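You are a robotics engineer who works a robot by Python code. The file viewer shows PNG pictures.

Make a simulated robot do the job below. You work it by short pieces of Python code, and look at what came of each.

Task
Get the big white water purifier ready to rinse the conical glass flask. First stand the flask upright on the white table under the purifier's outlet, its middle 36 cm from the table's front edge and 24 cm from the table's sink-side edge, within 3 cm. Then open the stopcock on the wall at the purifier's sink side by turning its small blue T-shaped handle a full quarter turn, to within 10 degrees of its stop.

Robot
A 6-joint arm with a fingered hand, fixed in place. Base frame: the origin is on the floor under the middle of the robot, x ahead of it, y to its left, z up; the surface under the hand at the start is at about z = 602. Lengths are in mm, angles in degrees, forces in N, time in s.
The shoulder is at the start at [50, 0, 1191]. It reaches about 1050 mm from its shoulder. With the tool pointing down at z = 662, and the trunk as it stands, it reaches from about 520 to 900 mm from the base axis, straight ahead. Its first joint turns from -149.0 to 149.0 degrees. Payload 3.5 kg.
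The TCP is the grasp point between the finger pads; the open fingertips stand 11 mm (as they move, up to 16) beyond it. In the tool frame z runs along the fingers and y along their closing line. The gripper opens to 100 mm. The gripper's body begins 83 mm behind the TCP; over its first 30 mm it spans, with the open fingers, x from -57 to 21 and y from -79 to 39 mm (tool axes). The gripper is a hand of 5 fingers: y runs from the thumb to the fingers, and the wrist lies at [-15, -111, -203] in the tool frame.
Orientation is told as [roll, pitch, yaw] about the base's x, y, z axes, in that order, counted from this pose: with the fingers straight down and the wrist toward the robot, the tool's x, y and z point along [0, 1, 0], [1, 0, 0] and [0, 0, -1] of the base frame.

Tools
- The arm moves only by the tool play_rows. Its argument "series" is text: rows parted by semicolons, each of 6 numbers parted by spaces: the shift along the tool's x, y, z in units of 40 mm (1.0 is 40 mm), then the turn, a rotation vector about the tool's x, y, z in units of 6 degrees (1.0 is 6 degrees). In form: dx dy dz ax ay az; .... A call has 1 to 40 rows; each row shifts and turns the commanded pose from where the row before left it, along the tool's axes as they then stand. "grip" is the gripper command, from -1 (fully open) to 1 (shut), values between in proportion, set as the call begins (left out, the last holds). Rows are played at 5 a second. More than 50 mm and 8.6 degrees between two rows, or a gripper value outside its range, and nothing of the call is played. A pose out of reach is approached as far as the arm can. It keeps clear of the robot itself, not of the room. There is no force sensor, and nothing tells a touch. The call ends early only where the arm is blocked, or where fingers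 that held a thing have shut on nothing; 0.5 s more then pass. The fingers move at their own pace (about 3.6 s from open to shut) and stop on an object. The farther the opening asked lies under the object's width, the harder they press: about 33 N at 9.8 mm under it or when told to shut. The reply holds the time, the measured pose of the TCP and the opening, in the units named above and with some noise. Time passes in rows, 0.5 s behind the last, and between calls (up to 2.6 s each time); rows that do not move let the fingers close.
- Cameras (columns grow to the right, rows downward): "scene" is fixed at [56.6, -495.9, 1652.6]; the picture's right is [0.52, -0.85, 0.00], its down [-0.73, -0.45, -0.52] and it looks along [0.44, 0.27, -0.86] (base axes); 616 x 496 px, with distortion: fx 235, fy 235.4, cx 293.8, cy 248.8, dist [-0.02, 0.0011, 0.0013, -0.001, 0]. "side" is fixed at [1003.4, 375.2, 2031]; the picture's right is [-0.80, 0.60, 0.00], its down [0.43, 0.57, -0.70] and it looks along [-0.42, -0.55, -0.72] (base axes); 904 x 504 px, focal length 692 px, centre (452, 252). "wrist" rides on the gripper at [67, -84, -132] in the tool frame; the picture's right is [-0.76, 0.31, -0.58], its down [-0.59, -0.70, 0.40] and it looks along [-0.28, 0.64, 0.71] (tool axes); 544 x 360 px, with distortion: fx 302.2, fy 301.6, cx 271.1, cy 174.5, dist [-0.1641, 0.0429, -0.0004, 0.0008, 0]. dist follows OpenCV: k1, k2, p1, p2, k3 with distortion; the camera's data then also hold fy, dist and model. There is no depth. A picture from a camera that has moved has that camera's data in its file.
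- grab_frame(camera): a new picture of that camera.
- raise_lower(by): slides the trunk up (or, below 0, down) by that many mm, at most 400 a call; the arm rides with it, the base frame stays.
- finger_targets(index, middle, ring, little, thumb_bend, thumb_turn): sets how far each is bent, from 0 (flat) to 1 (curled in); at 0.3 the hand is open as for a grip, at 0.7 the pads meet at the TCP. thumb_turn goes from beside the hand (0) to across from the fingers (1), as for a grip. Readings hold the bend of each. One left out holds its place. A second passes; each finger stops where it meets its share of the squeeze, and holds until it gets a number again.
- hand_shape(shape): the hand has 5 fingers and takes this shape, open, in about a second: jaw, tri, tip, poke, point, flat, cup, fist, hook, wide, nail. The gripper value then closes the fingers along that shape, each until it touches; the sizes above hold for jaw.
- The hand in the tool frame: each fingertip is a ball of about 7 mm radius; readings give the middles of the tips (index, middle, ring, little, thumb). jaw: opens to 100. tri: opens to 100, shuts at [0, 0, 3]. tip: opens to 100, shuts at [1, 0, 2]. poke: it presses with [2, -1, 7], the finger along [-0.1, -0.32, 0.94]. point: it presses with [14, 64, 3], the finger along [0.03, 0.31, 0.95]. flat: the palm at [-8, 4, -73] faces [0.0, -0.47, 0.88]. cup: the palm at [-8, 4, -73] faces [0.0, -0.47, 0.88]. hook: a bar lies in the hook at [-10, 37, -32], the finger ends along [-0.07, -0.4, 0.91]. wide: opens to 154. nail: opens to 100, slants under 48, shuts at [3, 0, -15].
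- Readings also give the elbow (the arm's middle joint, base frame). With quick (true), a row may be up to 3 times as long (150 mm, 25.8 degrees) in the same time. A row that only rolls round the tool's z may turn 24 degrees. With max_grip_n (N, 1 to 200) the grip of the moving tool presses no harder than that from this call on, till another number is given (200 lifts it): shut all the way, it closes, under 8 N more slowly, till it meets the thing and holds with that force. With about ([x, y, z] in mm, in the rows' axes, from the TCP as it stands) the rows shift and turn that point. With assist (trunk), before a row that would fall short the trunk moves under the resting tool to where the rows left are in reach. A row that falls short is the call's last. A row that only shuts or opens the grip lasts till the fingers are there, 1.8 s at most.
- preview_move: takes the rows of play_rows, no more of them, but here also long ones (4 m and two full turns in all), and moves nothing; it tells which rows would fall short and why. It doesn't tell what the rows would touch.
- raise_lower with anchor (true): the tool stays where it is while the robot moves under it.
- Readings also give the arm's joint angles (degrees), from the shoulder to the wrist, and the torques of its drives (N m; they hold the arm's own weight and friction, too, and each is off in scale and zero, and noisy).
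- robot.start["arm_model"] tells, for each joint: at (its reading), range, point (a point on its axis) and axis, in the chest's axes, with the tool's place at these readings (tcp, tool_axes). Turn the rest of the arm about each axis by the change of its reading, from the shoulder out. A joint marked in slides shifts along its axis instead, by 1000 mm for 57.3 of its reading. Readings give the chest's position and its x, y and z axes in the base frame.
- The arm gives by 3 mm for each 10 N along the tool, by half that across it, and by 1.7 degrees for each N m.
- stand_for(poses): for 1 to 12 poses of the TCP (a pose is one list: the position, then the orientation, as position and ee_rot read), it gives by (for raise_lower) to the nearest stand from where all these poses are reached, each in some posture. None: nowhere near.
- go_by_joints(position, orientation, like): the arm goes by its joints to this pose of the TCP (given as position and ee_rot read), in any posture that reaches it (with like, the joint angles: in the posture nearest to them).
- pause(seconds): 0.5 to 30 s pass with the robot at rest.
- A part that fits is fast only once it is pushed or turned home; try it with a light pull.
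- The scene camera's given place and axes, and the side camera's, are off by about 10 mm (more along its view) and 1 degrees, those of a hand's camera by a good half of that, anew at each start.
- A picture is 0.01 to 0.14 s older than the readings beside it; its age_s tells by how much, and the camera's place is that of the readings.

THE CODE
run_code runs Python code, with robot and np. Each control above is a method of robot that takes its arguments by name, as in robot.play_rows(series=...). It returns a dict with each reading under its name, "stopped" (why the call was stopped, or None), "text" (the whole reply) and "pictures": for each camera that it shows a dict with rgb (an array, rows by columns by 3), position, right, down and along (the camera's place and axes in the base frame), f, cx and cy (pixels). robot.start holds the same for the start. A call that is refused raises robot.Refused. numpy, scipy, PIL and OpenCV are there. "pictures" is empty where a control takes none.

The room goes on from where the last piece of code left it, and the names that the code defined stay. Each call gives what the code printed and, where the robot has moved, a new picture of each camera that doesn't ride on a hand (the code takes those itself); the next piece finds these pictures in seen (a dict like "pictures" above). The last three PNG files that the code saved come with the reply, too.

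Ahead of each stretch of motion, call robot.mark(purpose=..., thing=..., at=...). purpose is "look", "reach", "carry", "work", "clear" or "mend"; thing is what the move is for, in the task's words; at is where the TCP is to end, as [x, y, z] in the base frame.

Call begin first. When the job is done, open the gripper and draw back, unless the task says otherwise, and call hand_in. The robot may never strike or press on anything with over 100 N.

Request:
begin()

```text
The code runs in /workdir/runs/start0.
time_s: 0.0
position: [750.2, 2.0, 1240.0]
ee_rot: [0.0, 0.0, 0.0]
gripper_width: 100.2
shape: jaw
bend: [0.3, 0.3, 0.3, 0.3, 0.3, 0.98]
fingertips: [[5.6, 54.5, -0.3], [-11.1, 56.3, 3.5], [-27.4, 56.4, -0.1], [-43.1, 52.5, -20.6], [-1.1, -58.0, 3.4]]
joint angles: [1.2, 113.1, 0.0, 9.3, 0.8, -76.1, -1.1]
joint torques: [0.95, 16.05, -0.66, 11.31, 0.11, 0.79, -0.01]
elbow: [546.9, -9.1, 1405.1]
trunk travel left (down, up): [-686.0, 24.0]
chest position: [-0.3, 0.3, 1190.8]
chest axes: [[1.0, 0.0, 0.0005], [0.0, 1.0, -0.0006], [-0.0005, 0.0006, 1.0]]
at 0 s; pictures: scene, side
```

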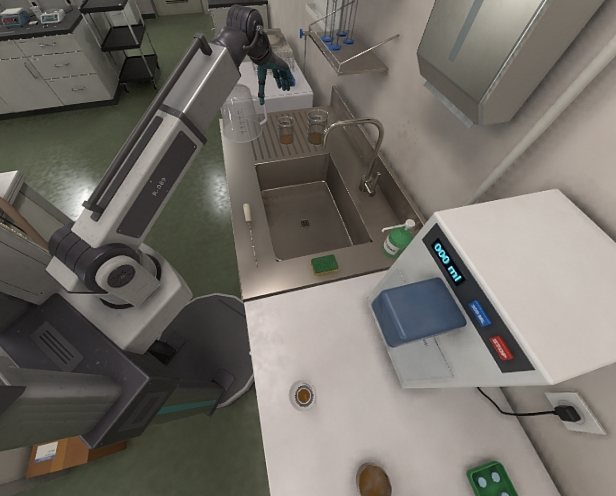

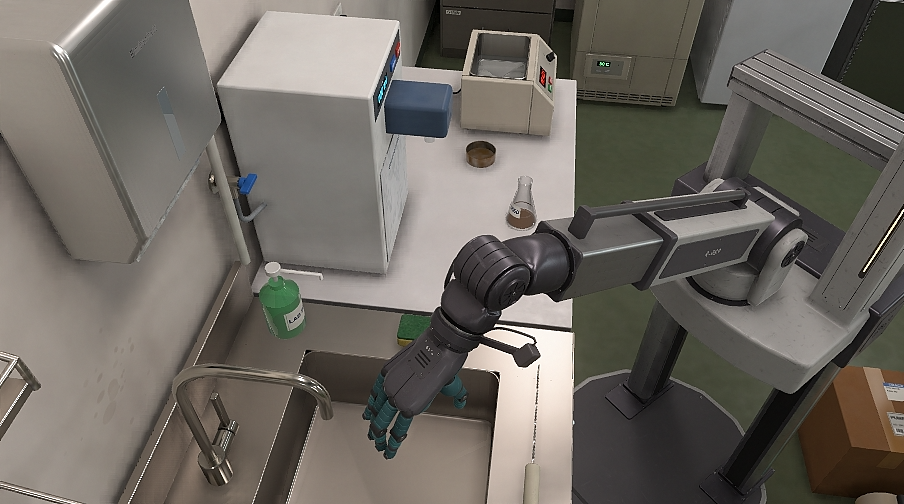

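```python
import cv2, json
from PIL import Image
s=robot.start
for k,v in s.items():
    if k!='pictures': print(k, v)
for c,p in s['pictures'].items():
    print(c,{k:v for k,v in p.items() if k!='rgb'})
def save(img,name,box=None,sc=1):
    im=Image.fromarray(np.asarray(img).astype(np.uint8))
    if box: im=im.crop(box)
    im=im.resize((int(im.width*sc),int(im.height*sc)),Image.BICUBIC)
    im.save(name)
w=robot.grab_frame(camera='wrist')
print({k:v for k,v in w['pictures']['wrist'].items() if k!='rgb'})
save(s['pictures']['scene']['rgb'],'a.png',sc=2.4)
save(s['pictures']['side']['rgb'],'b.png',sc=2)
save(w['pictures']['wrist']['rgb'],'c.png',sc=2)
```

```text
stopped None
text time_s: 0.0
position: [750.2, 2.0, 1240.0]
ee_rot: [0.0, 0.0, 0.0]
gripper_width: 100.2
shape: jaw
bend: [0.3, 0.3, 0.3, 0.3, 0.3, 0.98]
fingertips: [[5.6, 54.5, -0.3], [-11.1, 56.3, 3.5], [-27.4, 56.4, -0.1], [-43.1, 52.5, -20.6], [-1.1, -58.0, 3.4]]
joint angles: [1.2, 113.1, 0.0, 9.3, 0.8, -76.1, -1.1]
joint torques: [0.95, 16.05, -0.66, 11.31, 0.11, 0.79, -0.01]
elbow: [546.9, -9.1, 1405.1]
trunk travel left (down, up): [-686.0, 24.0]
chest position: [-0.3, 0.3, 1190.8]
chest axes: [[1.0, 0.0, 0.0005], [0.0, 1.0, -0.0006], [-0.0005, 0.0006, 1.0]]
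time_s 0.0
position [750.2, 2.0, 1240.0]
ee_rot [0.0, 0.0, 0.0]
gripper_width 100.2
shape jaw
bend [0.3, 0.3, 0.3, 0.3, 0.3, 0.98]
fingertips [[5.6, 54.5, -0.3], [-11.1, 56.3, 3.5], [-27.4, 56.4, -0.1], [-43.1, 52.5, -20.6], [-1.1, -58.0, 3.4]]
joint angles [1.2, 113.1, 0.0, 9.3, 0.8, -76.1, -1.1]
joint torques [0.95, 16.05, -0.66, 11.31, 0.11, 0.79, -0.01]
elbow [546.9, -9.1, 1405.1]
trunk travel left (down, up) [-686.0, 24.0]
chest position [-0.3, 0.3, 1190.8]
chest axes [[1.0, 0.0, 0.0005], [0.0, 1.0, -0.0006], [-0.0005, 0.0006, 1.0]]
arm_model {'at': [1.23, 113.08, 0.0, 9.26, 0.76, -76.09, -1.15], 'range': [[-147.0, 147.0], [38.0, 138.0], [0.0, 0.0], [0.0, 19.0], [-164.0, 164.0], [-115.0, 115.0], [-172.0, 172.0]], 'point': [[50.6, -0.7, -129.7], [50.6, -0.7, 0.3], [381.8, -7.9, 141.2], [548.9, -11.6, 212.3], [548.9, -11.6, 212.3], [640.9, -13.5, 251.5], [679.9, -13.5, 199.6]], 'axis': [[-0.0005, 0.0006, -1.0], [-0.0214, -0.9998, -0.0006], [0.0, 0.0, 0.0], [0.9199, -0.02, 0.3915], [0.9199, -0.02, 0.3915], [-0.0162, -0.9998, -0.0129], [0.6014, 0.0006, -0.7989]], 'slides': [False, False, False, True, False, False, False], 'tcp': [752.0, 1.6, 48.5], 'tool_axes': [[0.0002, 1.0, 0.0008], [1.0, -0.0002, -0.0005], [-0.0005, 0.0008, -1.0]]}
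scene {'position': array([  56.6, -495.9, 1652.6]), 'right': array([ 0.5236, -0.852 ,  0.    ]), 'down': array([-0.7299, -0.4485, -0.5158]), 'along': array([ 0.4394,  0.27  , -0.8567]), 'f': 235.0, 'cx': 293.8, 'cy': 248.8, 'fy': 235.4, 'dist': array([-0.02  ,  0.0011,  0.0013, -0.001 ,  0.    ]), 'model': 'radial', 'age_s': 0.113}
wrist {'position': array([ 665.4,   70.3, 1371.5]), 'right': array([ 0.3062, -0.7578,  0.5763]), 'down': array([-0.7041, -0.5877, -0.3986]), 'along': array([ 0.6407, -0.2836, -0.7135]), 'f': 302.2, 'cx': 271.1, 'cy': 174.5, 'fy': 301.6, 'dist': array([-0.1641,  0.0429, -0.0004,  0.0008,  0.    ]), 'model': 'radial', 'age_s': 0.037}
side {'position': array([1003.4,  375.2, 2031. ]), 'right': array([-0.7972,  0.6037,  0.    ]), 'down': array([ 0.4339,  0.5731, -0.6952]), 'along': array([-0.4197, -0.5542, -0.7188]), 'f': 692.4, 'cx': 452.0, 'cy': 252.0, 'age_s': 0.073}
{'position': array([ 665.4,   70.3, 1371.5]), 'right': array([ 0.3062, -0.7578,  0.5763]), 'down': array([-0.7041, -0.5877, -0.3986]), 'along': array([ 0.6407, -0.2836, -0.7135]), 'f': 302.2, 'cx': 271.1, 'cy': 174.5, 'fy': 301.6, 'dist': array([-0.1641,  0.0429, -0.0004,  0.0008,  0.    ]), 'model': 'radial', 'age_s': 0.037}
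at 0 s; pictures: a.png, b.png, c.png
```

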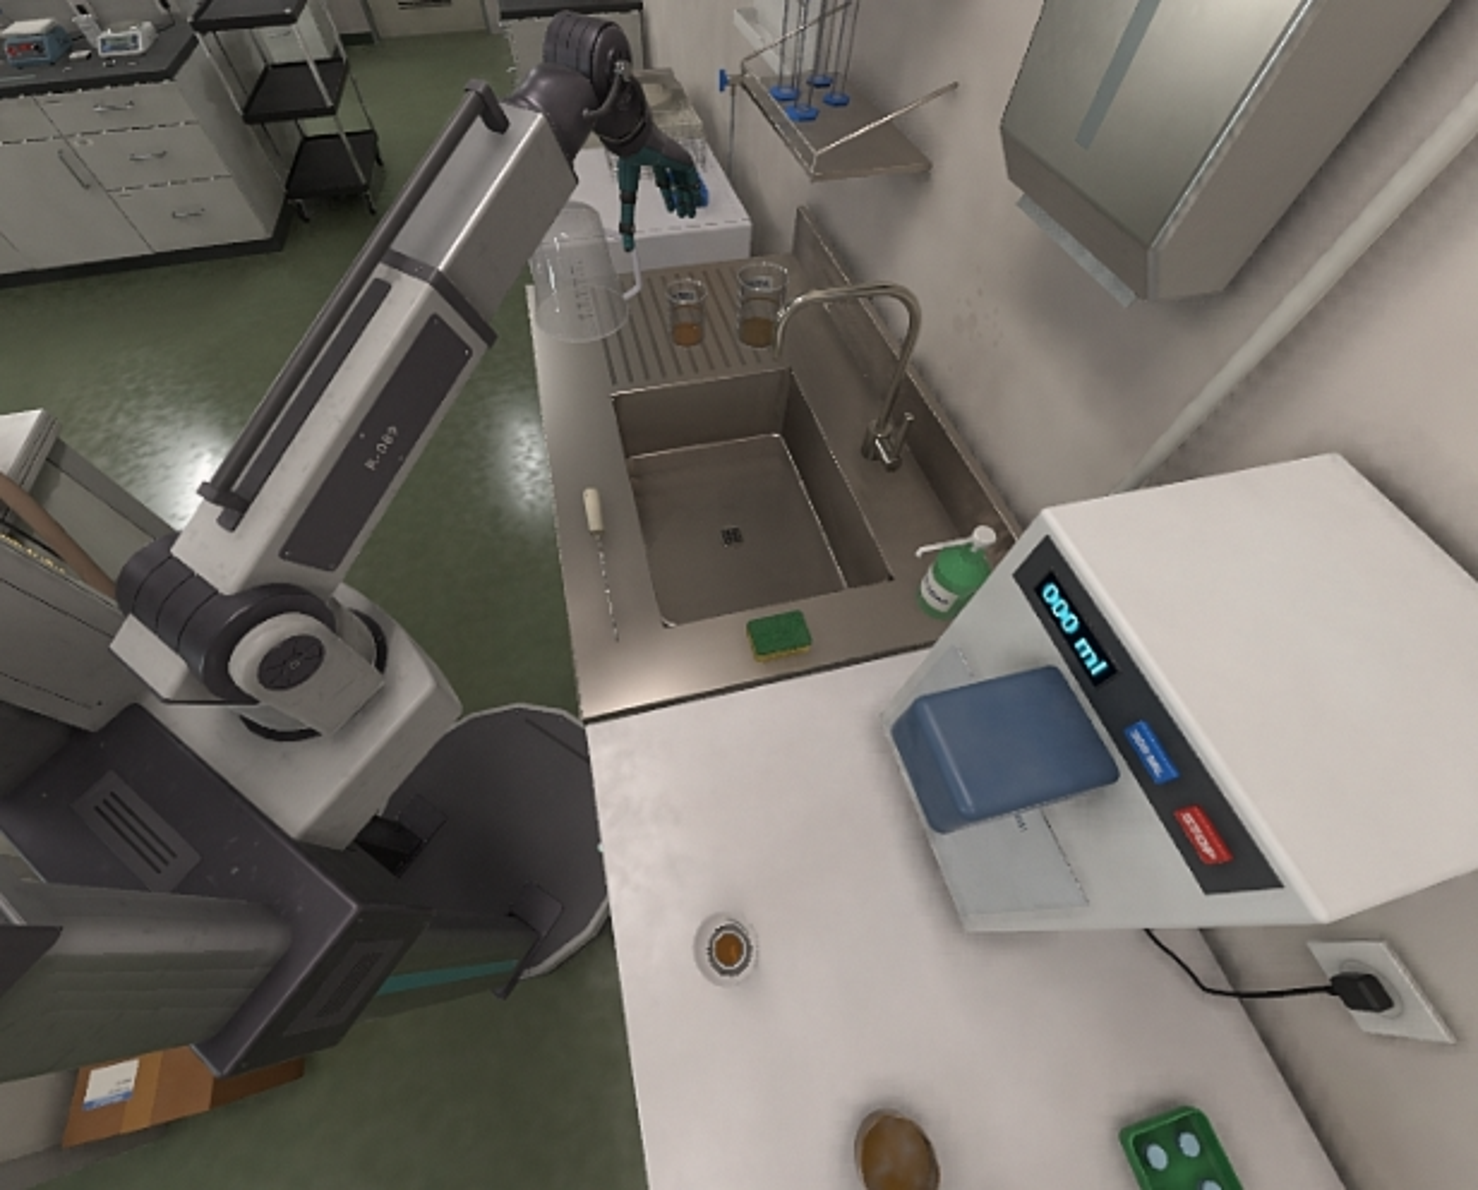

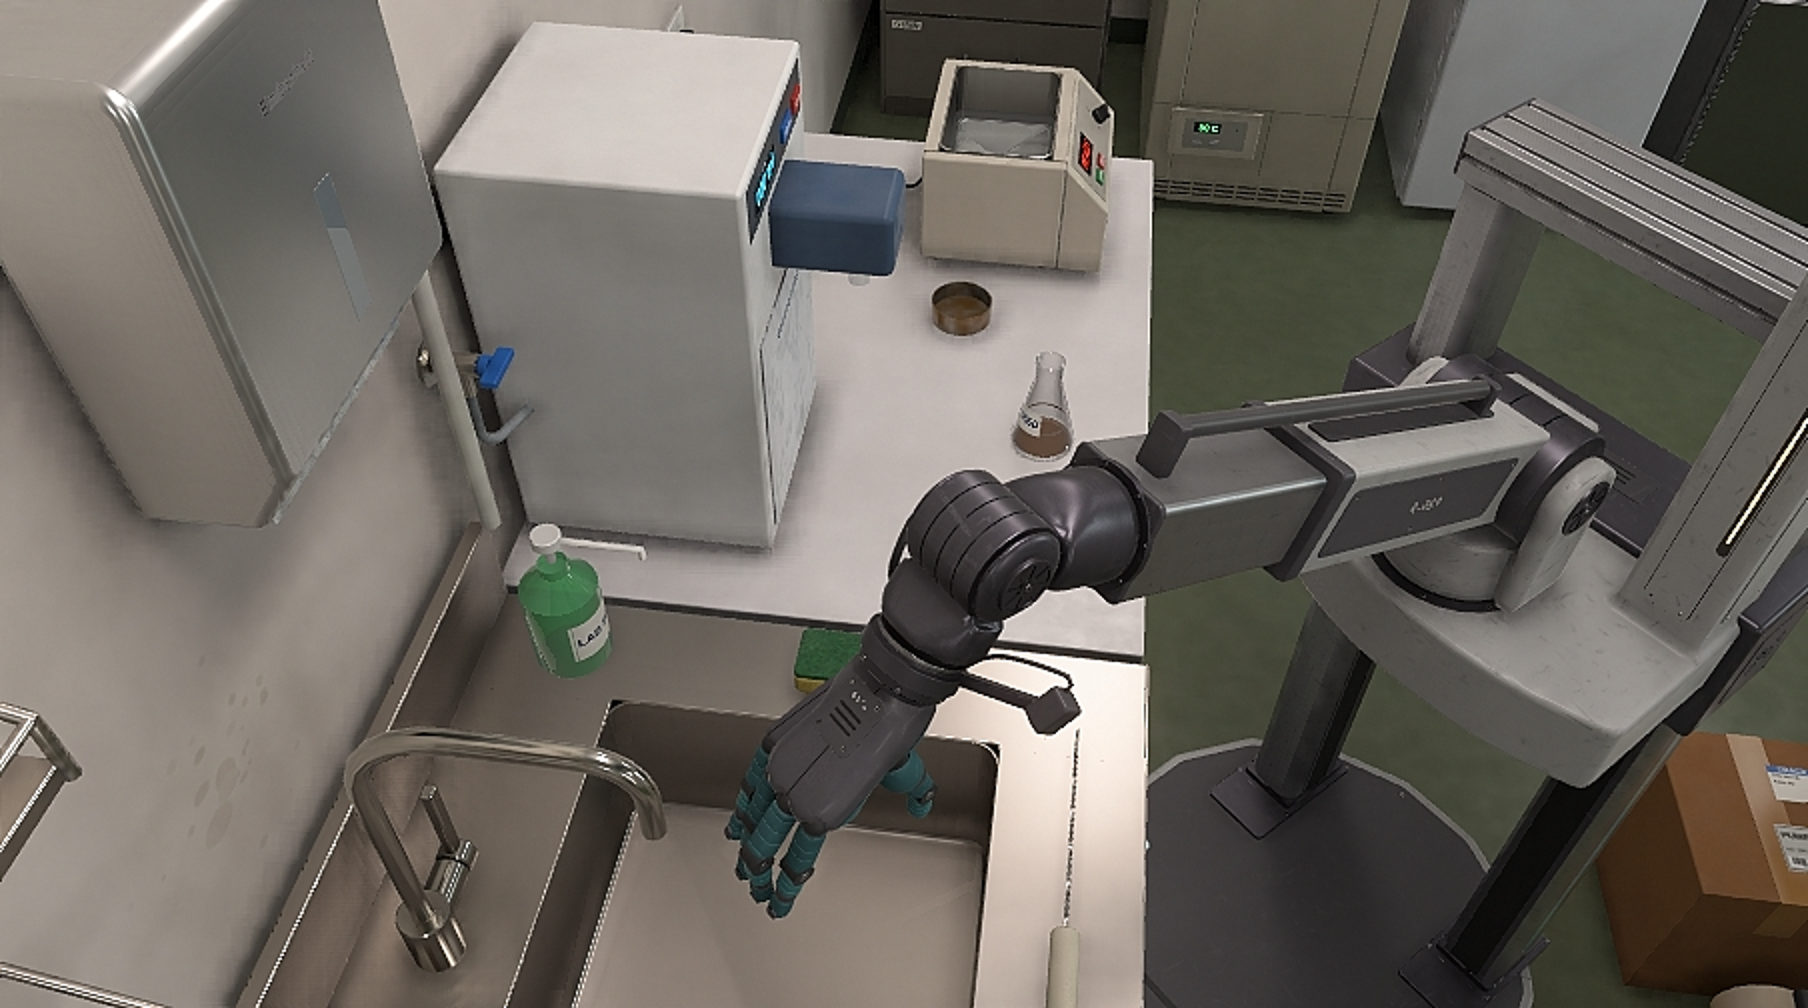

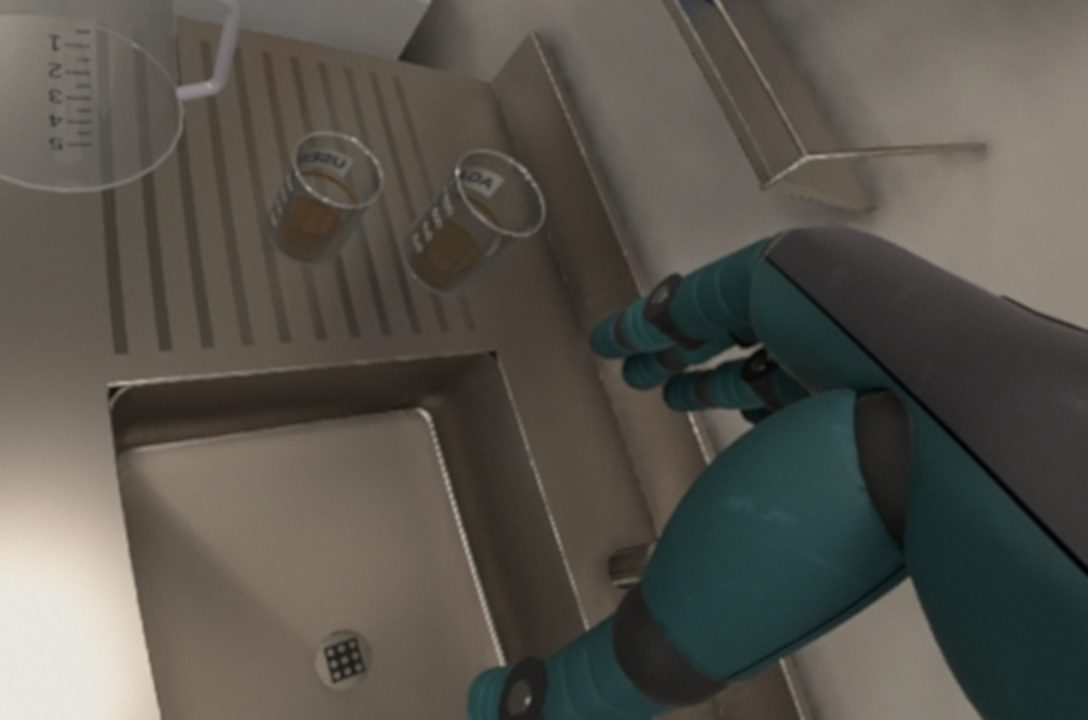

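```python
P0={k:v for k,v in s['pictures'].items()}
def K(p):
    return np.array([[p['f'],0,p['cx']],[0,p.get('fy',p['f']),p['cy']],[0,0,1.]])
def Rm(p):
    M=np.array([p['right'],p['down'],p['along']],float).T
    u,_,vt=np.linalg.svd(M); return u@vt
def ray(p,u,v):
    d=np.array(p.get('dist',np.zeros(5)),float)
    n=cv2.undistortPointsIter(np.array([[[u,v]]],float),K(p),d,None,None,(3,50,1e-9))[0,0]
    r=Rm(p)@np.array([n[0],n[1],1.]); return np.array(p['position'],float), r/np.linalg.norm(r)
def proj(p,X):
    X=np.atleast_2d(np.array(X,float)); Xc=(X-p['position'])@Rm(p)
    d=np.array(p.get('dist',np.zeros(5)),float)
    return cv2.projectPoints(Xc,np.zeros(3),np.zeros(3),K(p),d)[0][:,0]
def onz(p,u,v,z):
    o,r=ray(p,u,v); return o+r*(z-o[2])/r[2]
def tri(*obs):
    A=np.zeros((3,3));b=np.zeros(3);L=[]
    for p,u,v in obs:
        o,r=ray(p,u,v);M=np.eye(3)-np.outer(r,r);A+=M;b+=M@o;L.append((o,M))
    X=np.linalg.solve(A,b)
    return X.round(1),[round(float(np.linalg.norm(M@(X-o))),1) for o,M in L]
def avg(cam,n=8):
    fs=[robot.grab_frame(camera=cam)['pictures'][cam] for _ in range(n)]
    p=dict(fs[-1]); p['rgb']=np.mean([f['rgb'].astype(float) for f in fs],0); return p
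from PIL import ImageDraw
def zoom(p,name,box,sc,step=10,pts=None):
    im=Image.fromarray(np.clip(p['rgb'],0,255).astype(np.uint8)).crop(box)
    im=im.resize((im.width*sc,im.height*sc),Image.BICUBIC)
    d=ImageDraw.Draw(im)
    for u in range((box[0]//step+1)*step,box[2],step):
        x=(u-box[0]+.5)*sc; d.line([(x,0),(x,8)],fill=(255,255,0)); d.text((x+2,8),str(u),fill=(255,0,0))
        for v in range((box[1]//step+1)*step,box[3],step):
            y=(v-box[1]+.5)*sc; d.ellipse([x-1,y-1,x+1,y+1],fill=(255,255,0))
    for v in range((box[1]//step+1)*step,box[3],step):
        y=(v-box[1]+.5)*sc; d.line([(0,y),(8,y)],fill=(255,255,0)); d.text((10,y-5),str(v),fill=(255,0,0))
    if pts is not None:
        for u,v in pts:
            x=(u-box[0]+.5)*sc;y=(v-box[1]+.5)*sc; d.ellipse([x-2,y-2,x+2,y+2],fill=(255,0,255))
    im.save(name)
SC=avg('scene');SD=avg('side')
print(robot.grab_frame(camera='side')['text'])
zoom(SD,'a.png',(190,150,290,240),12)
zoom(SD,'b.png',(480,160,570,245),12)
zoom(SC,'c.png',(270,365,335,425),16)
```

```text
taken
at 0 s; pictures: a.png, b.png, c.png
```

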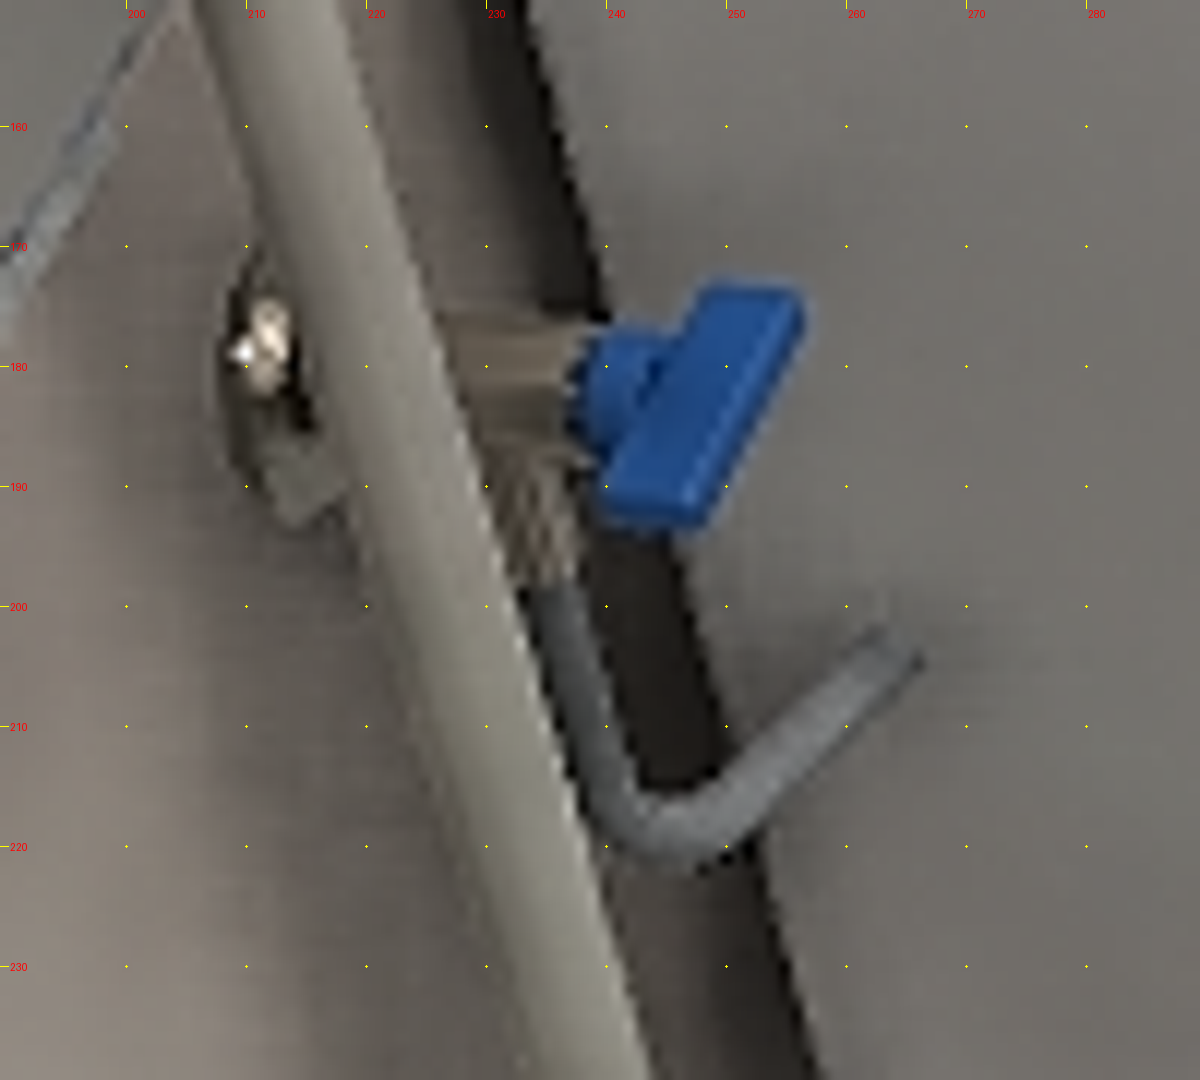

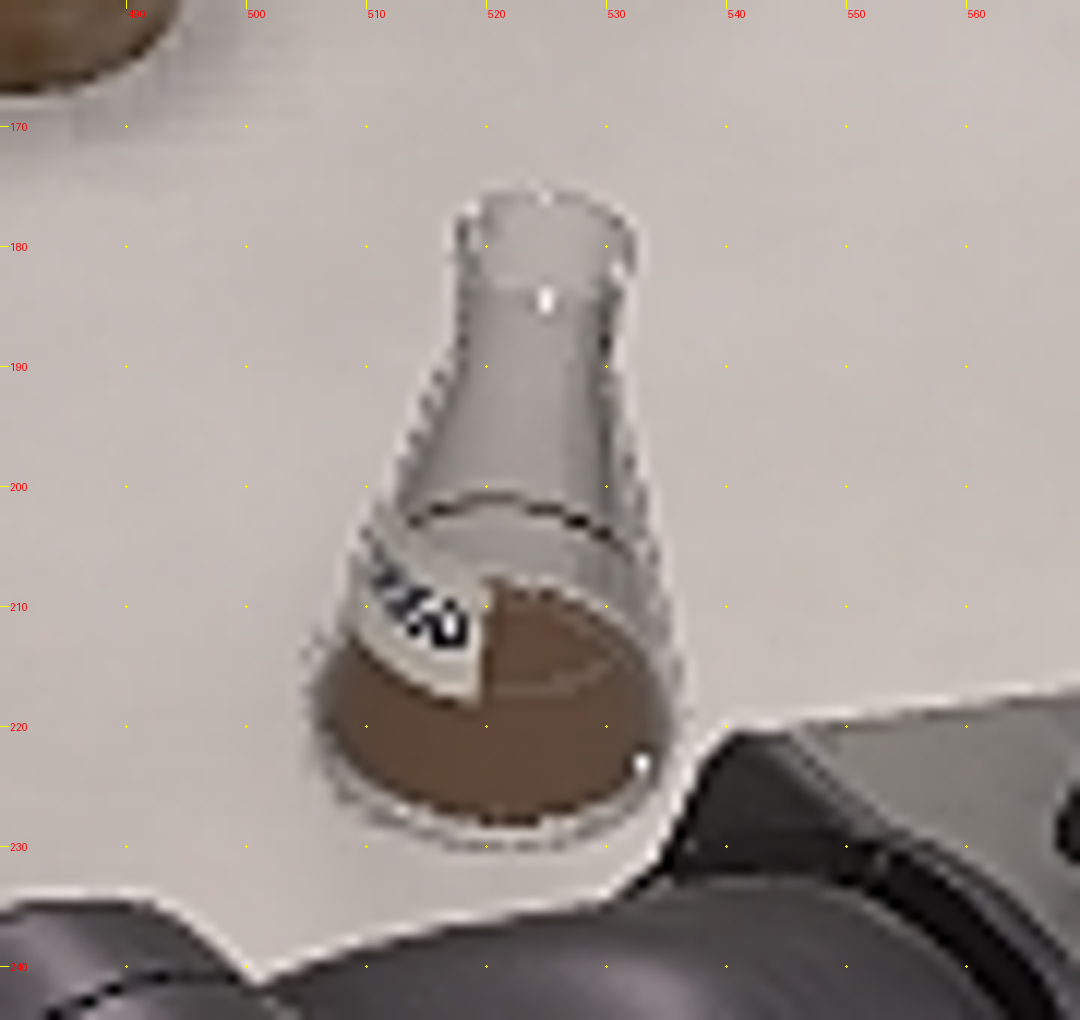

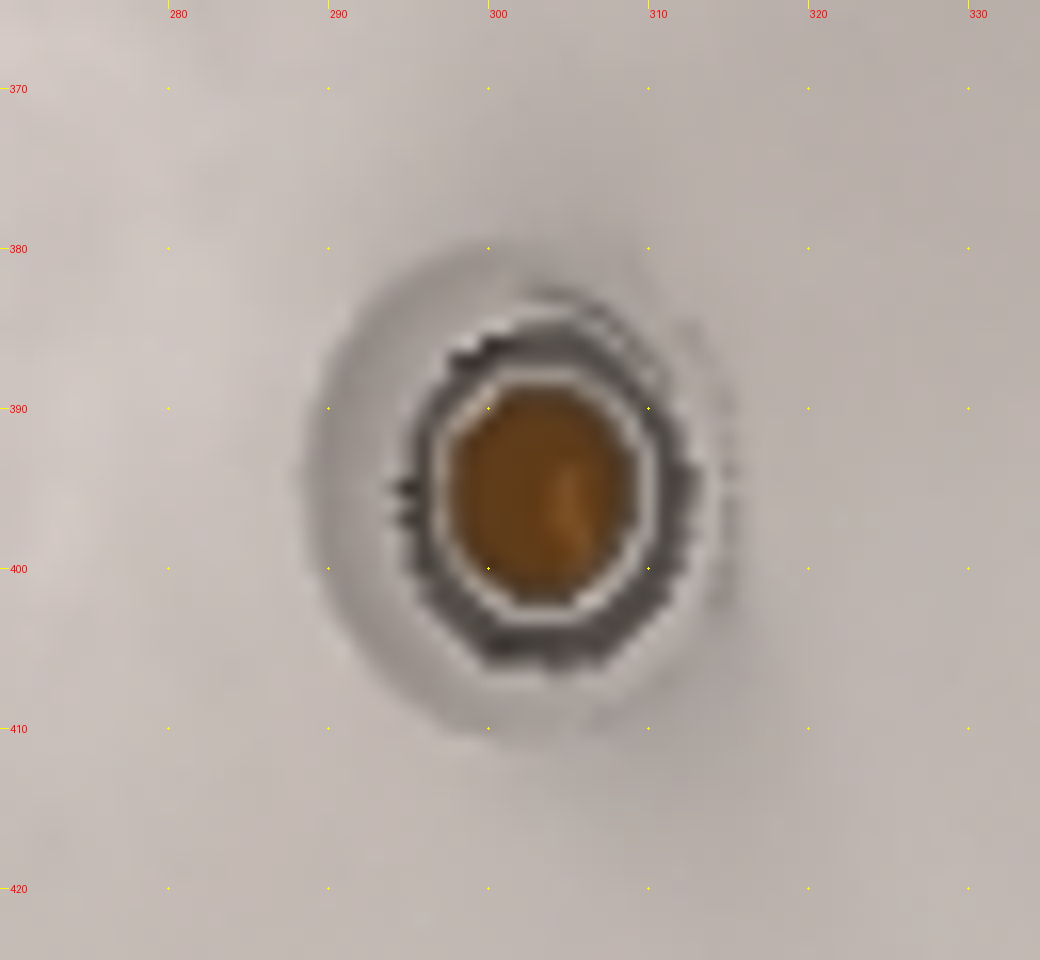

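```python
zoom(SC,'a.png',(220,130,450,320),6)
zoom(SC,'b.png',(350,170,616,420),5)
zoom(SD,'c.png',(200,0,470,300),5)
```

```text
at 0 s; pictures: a.png, b.png, c.png
```

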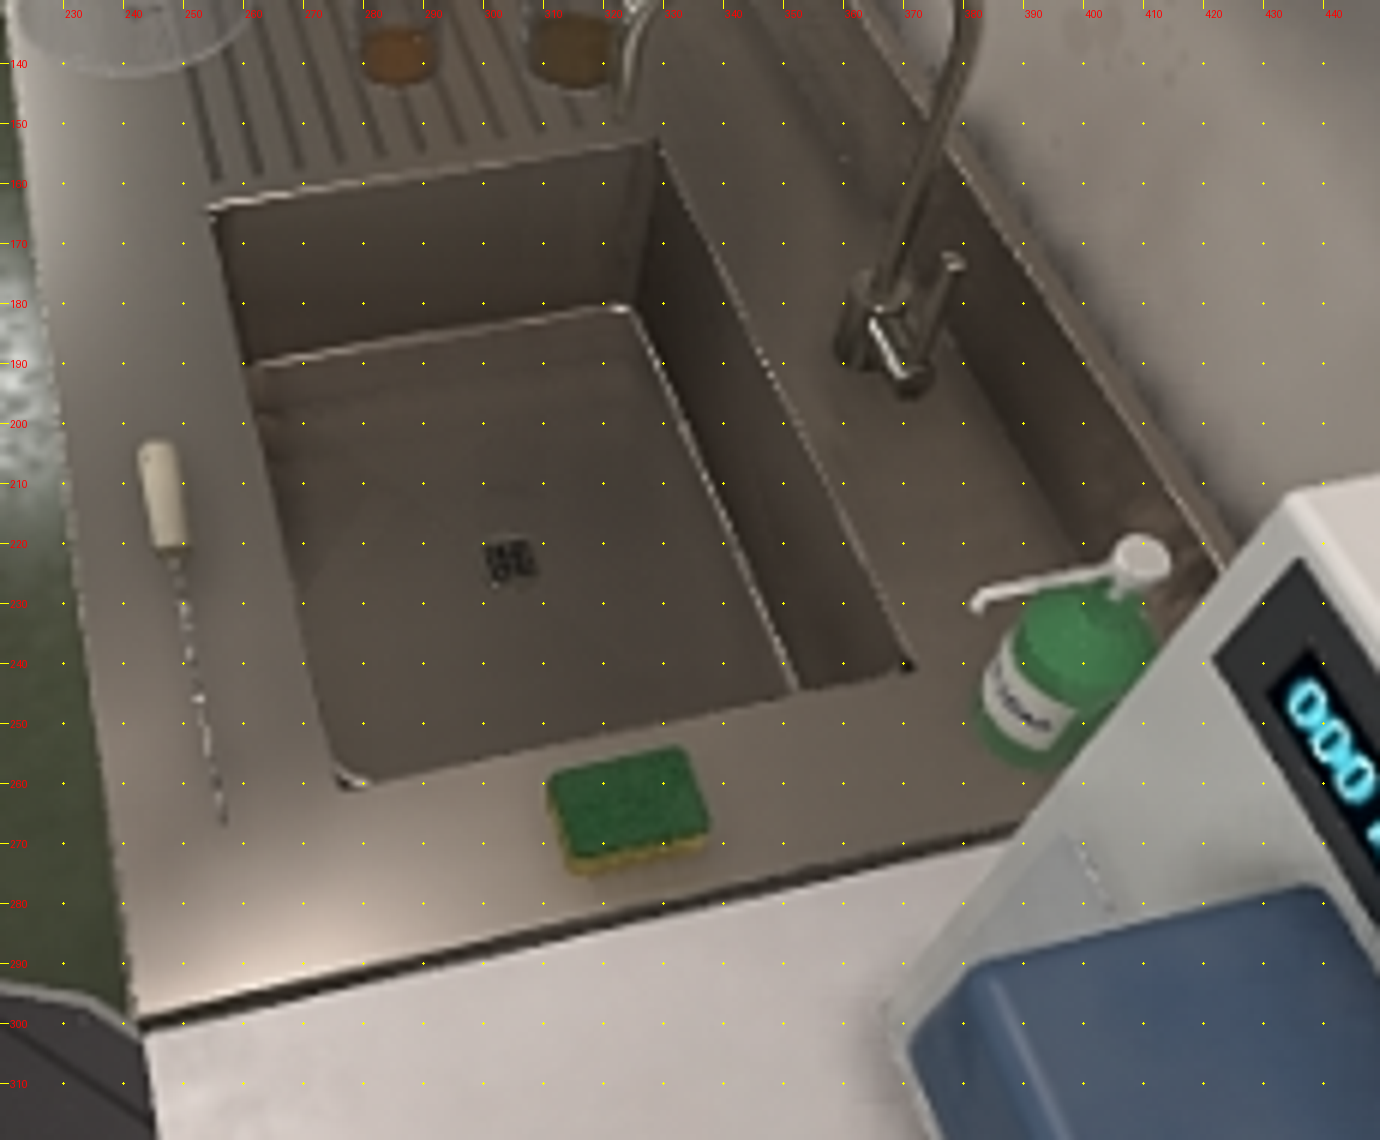

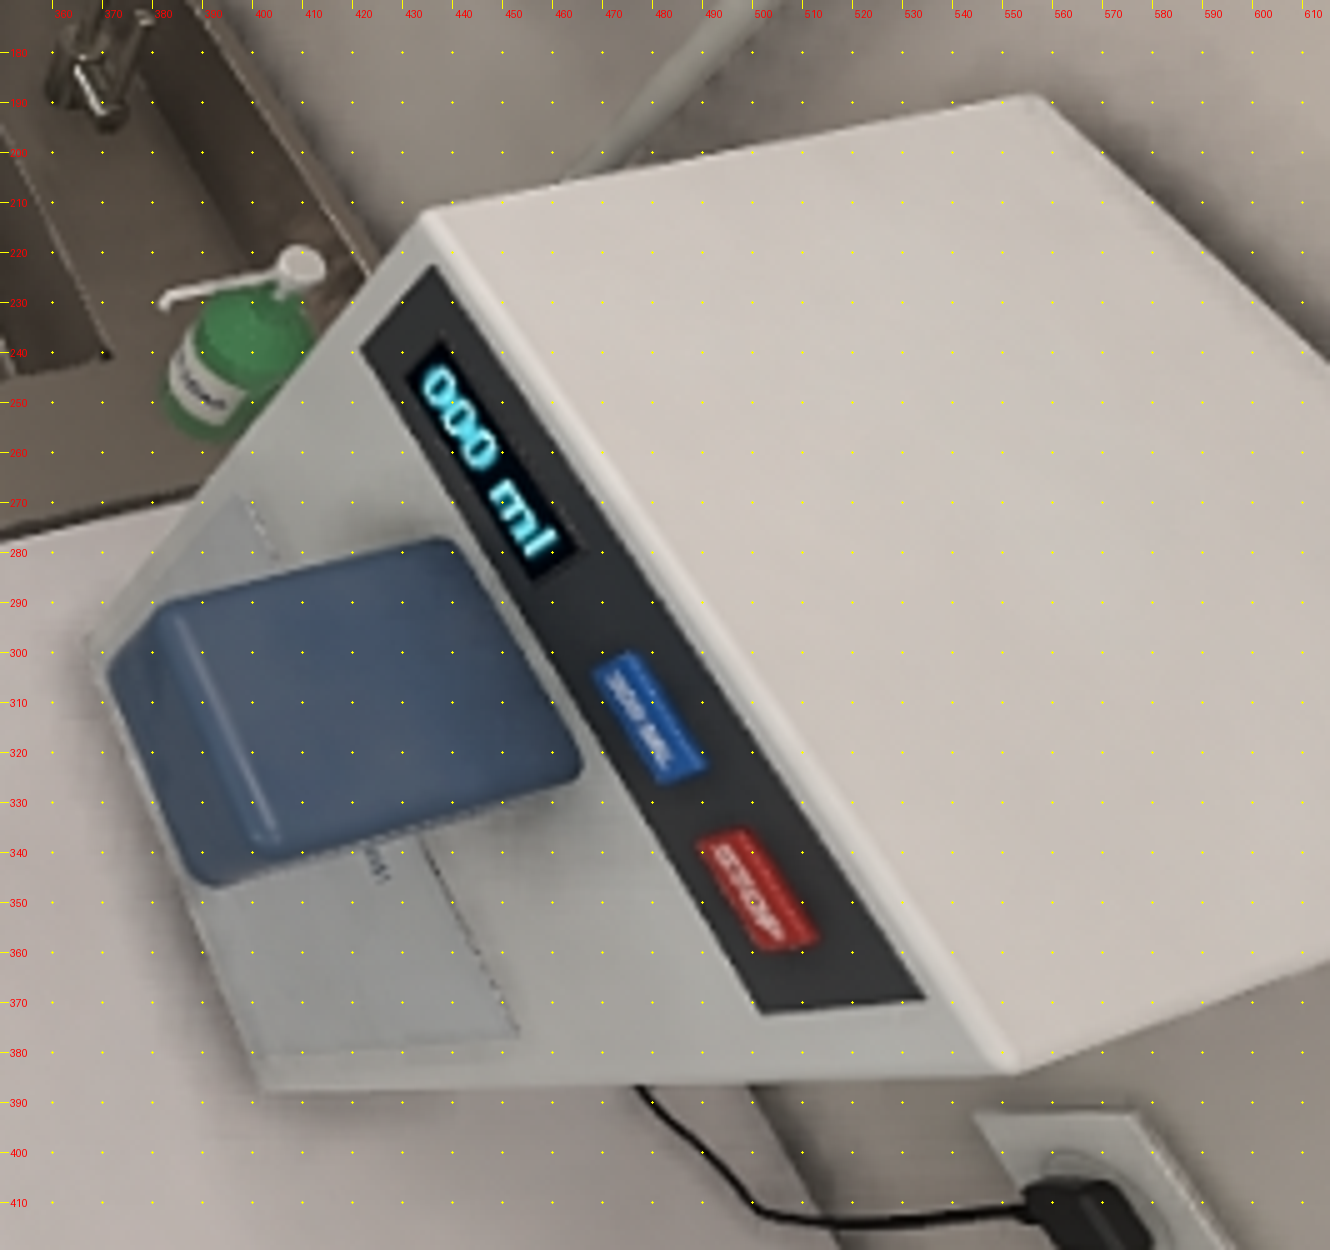

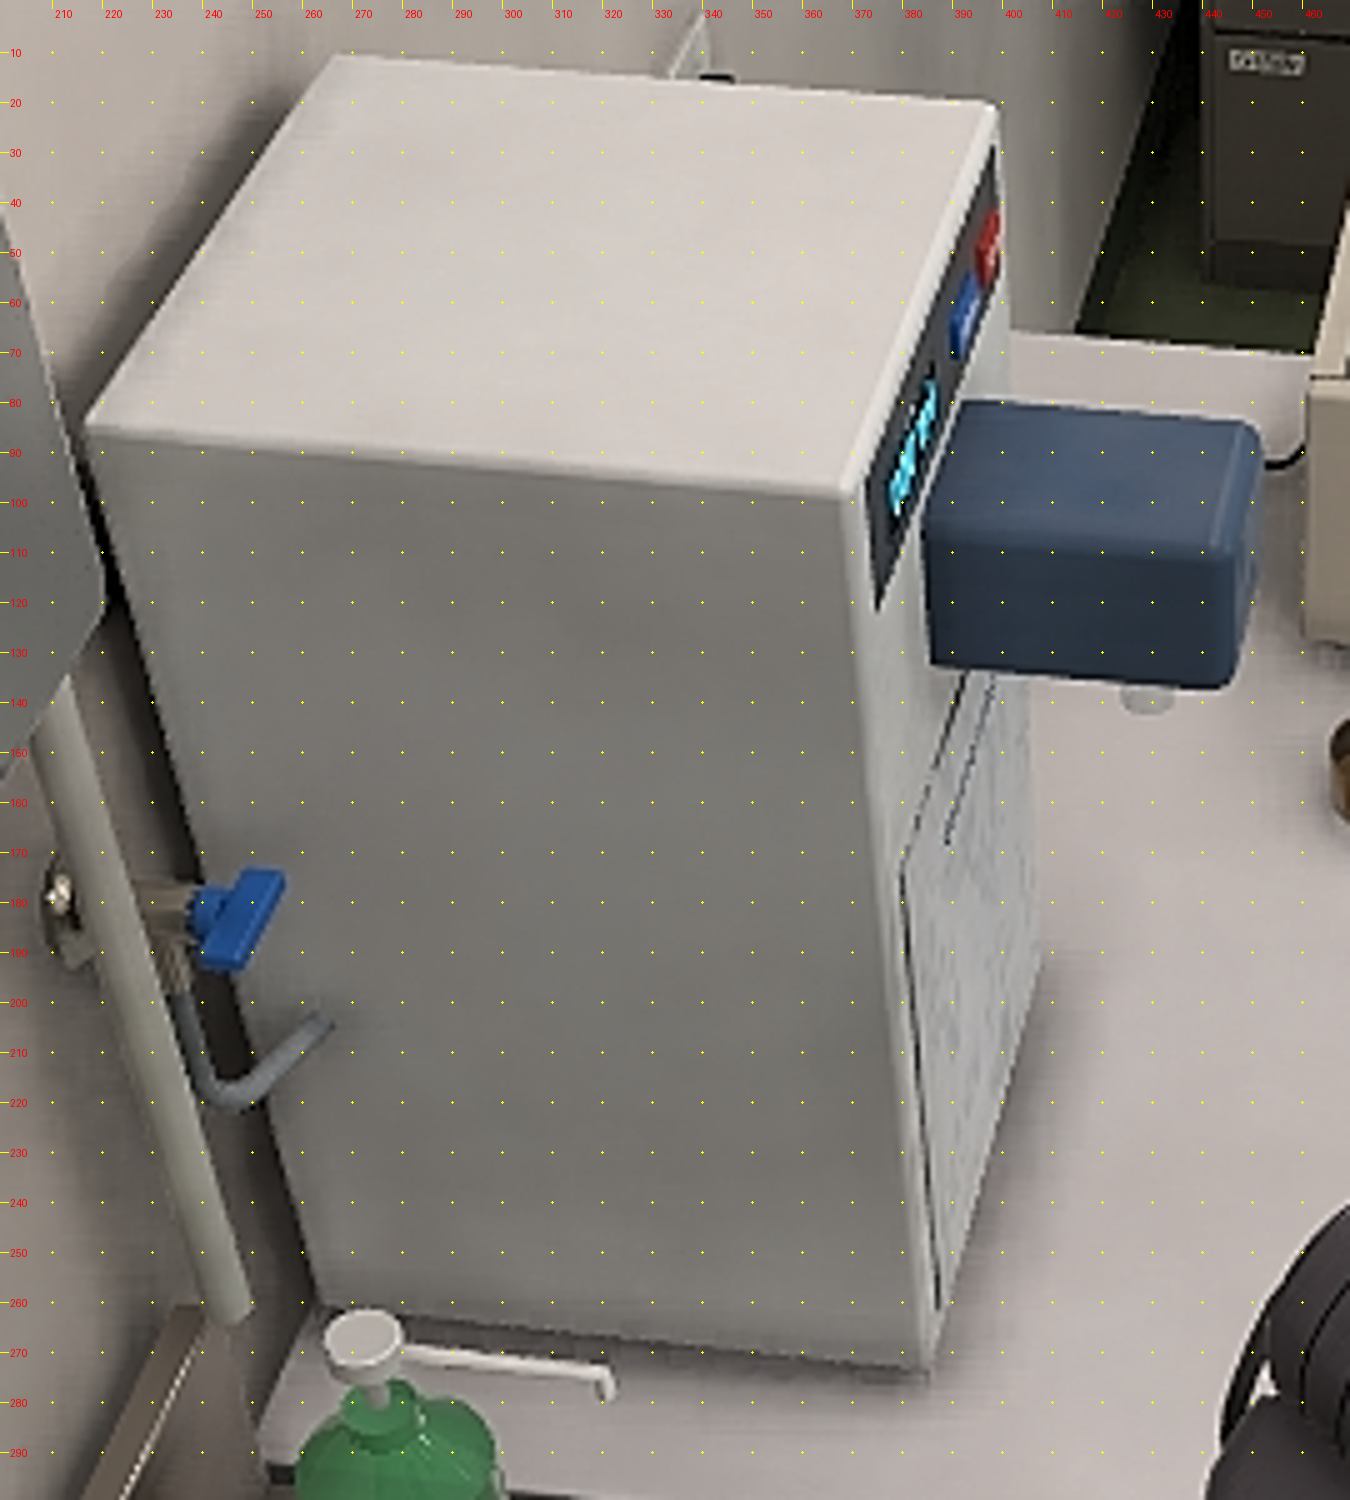

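```python
zoom(SD,'d.png',(340,280,600,480),6)
zoom(SC,'e.png',(215,30,335,150),10)
zoom(SD,'f.png',(200,240,400,500),5)
```

```text
at 0 s; pictures: d.png, e.png, f.png
```

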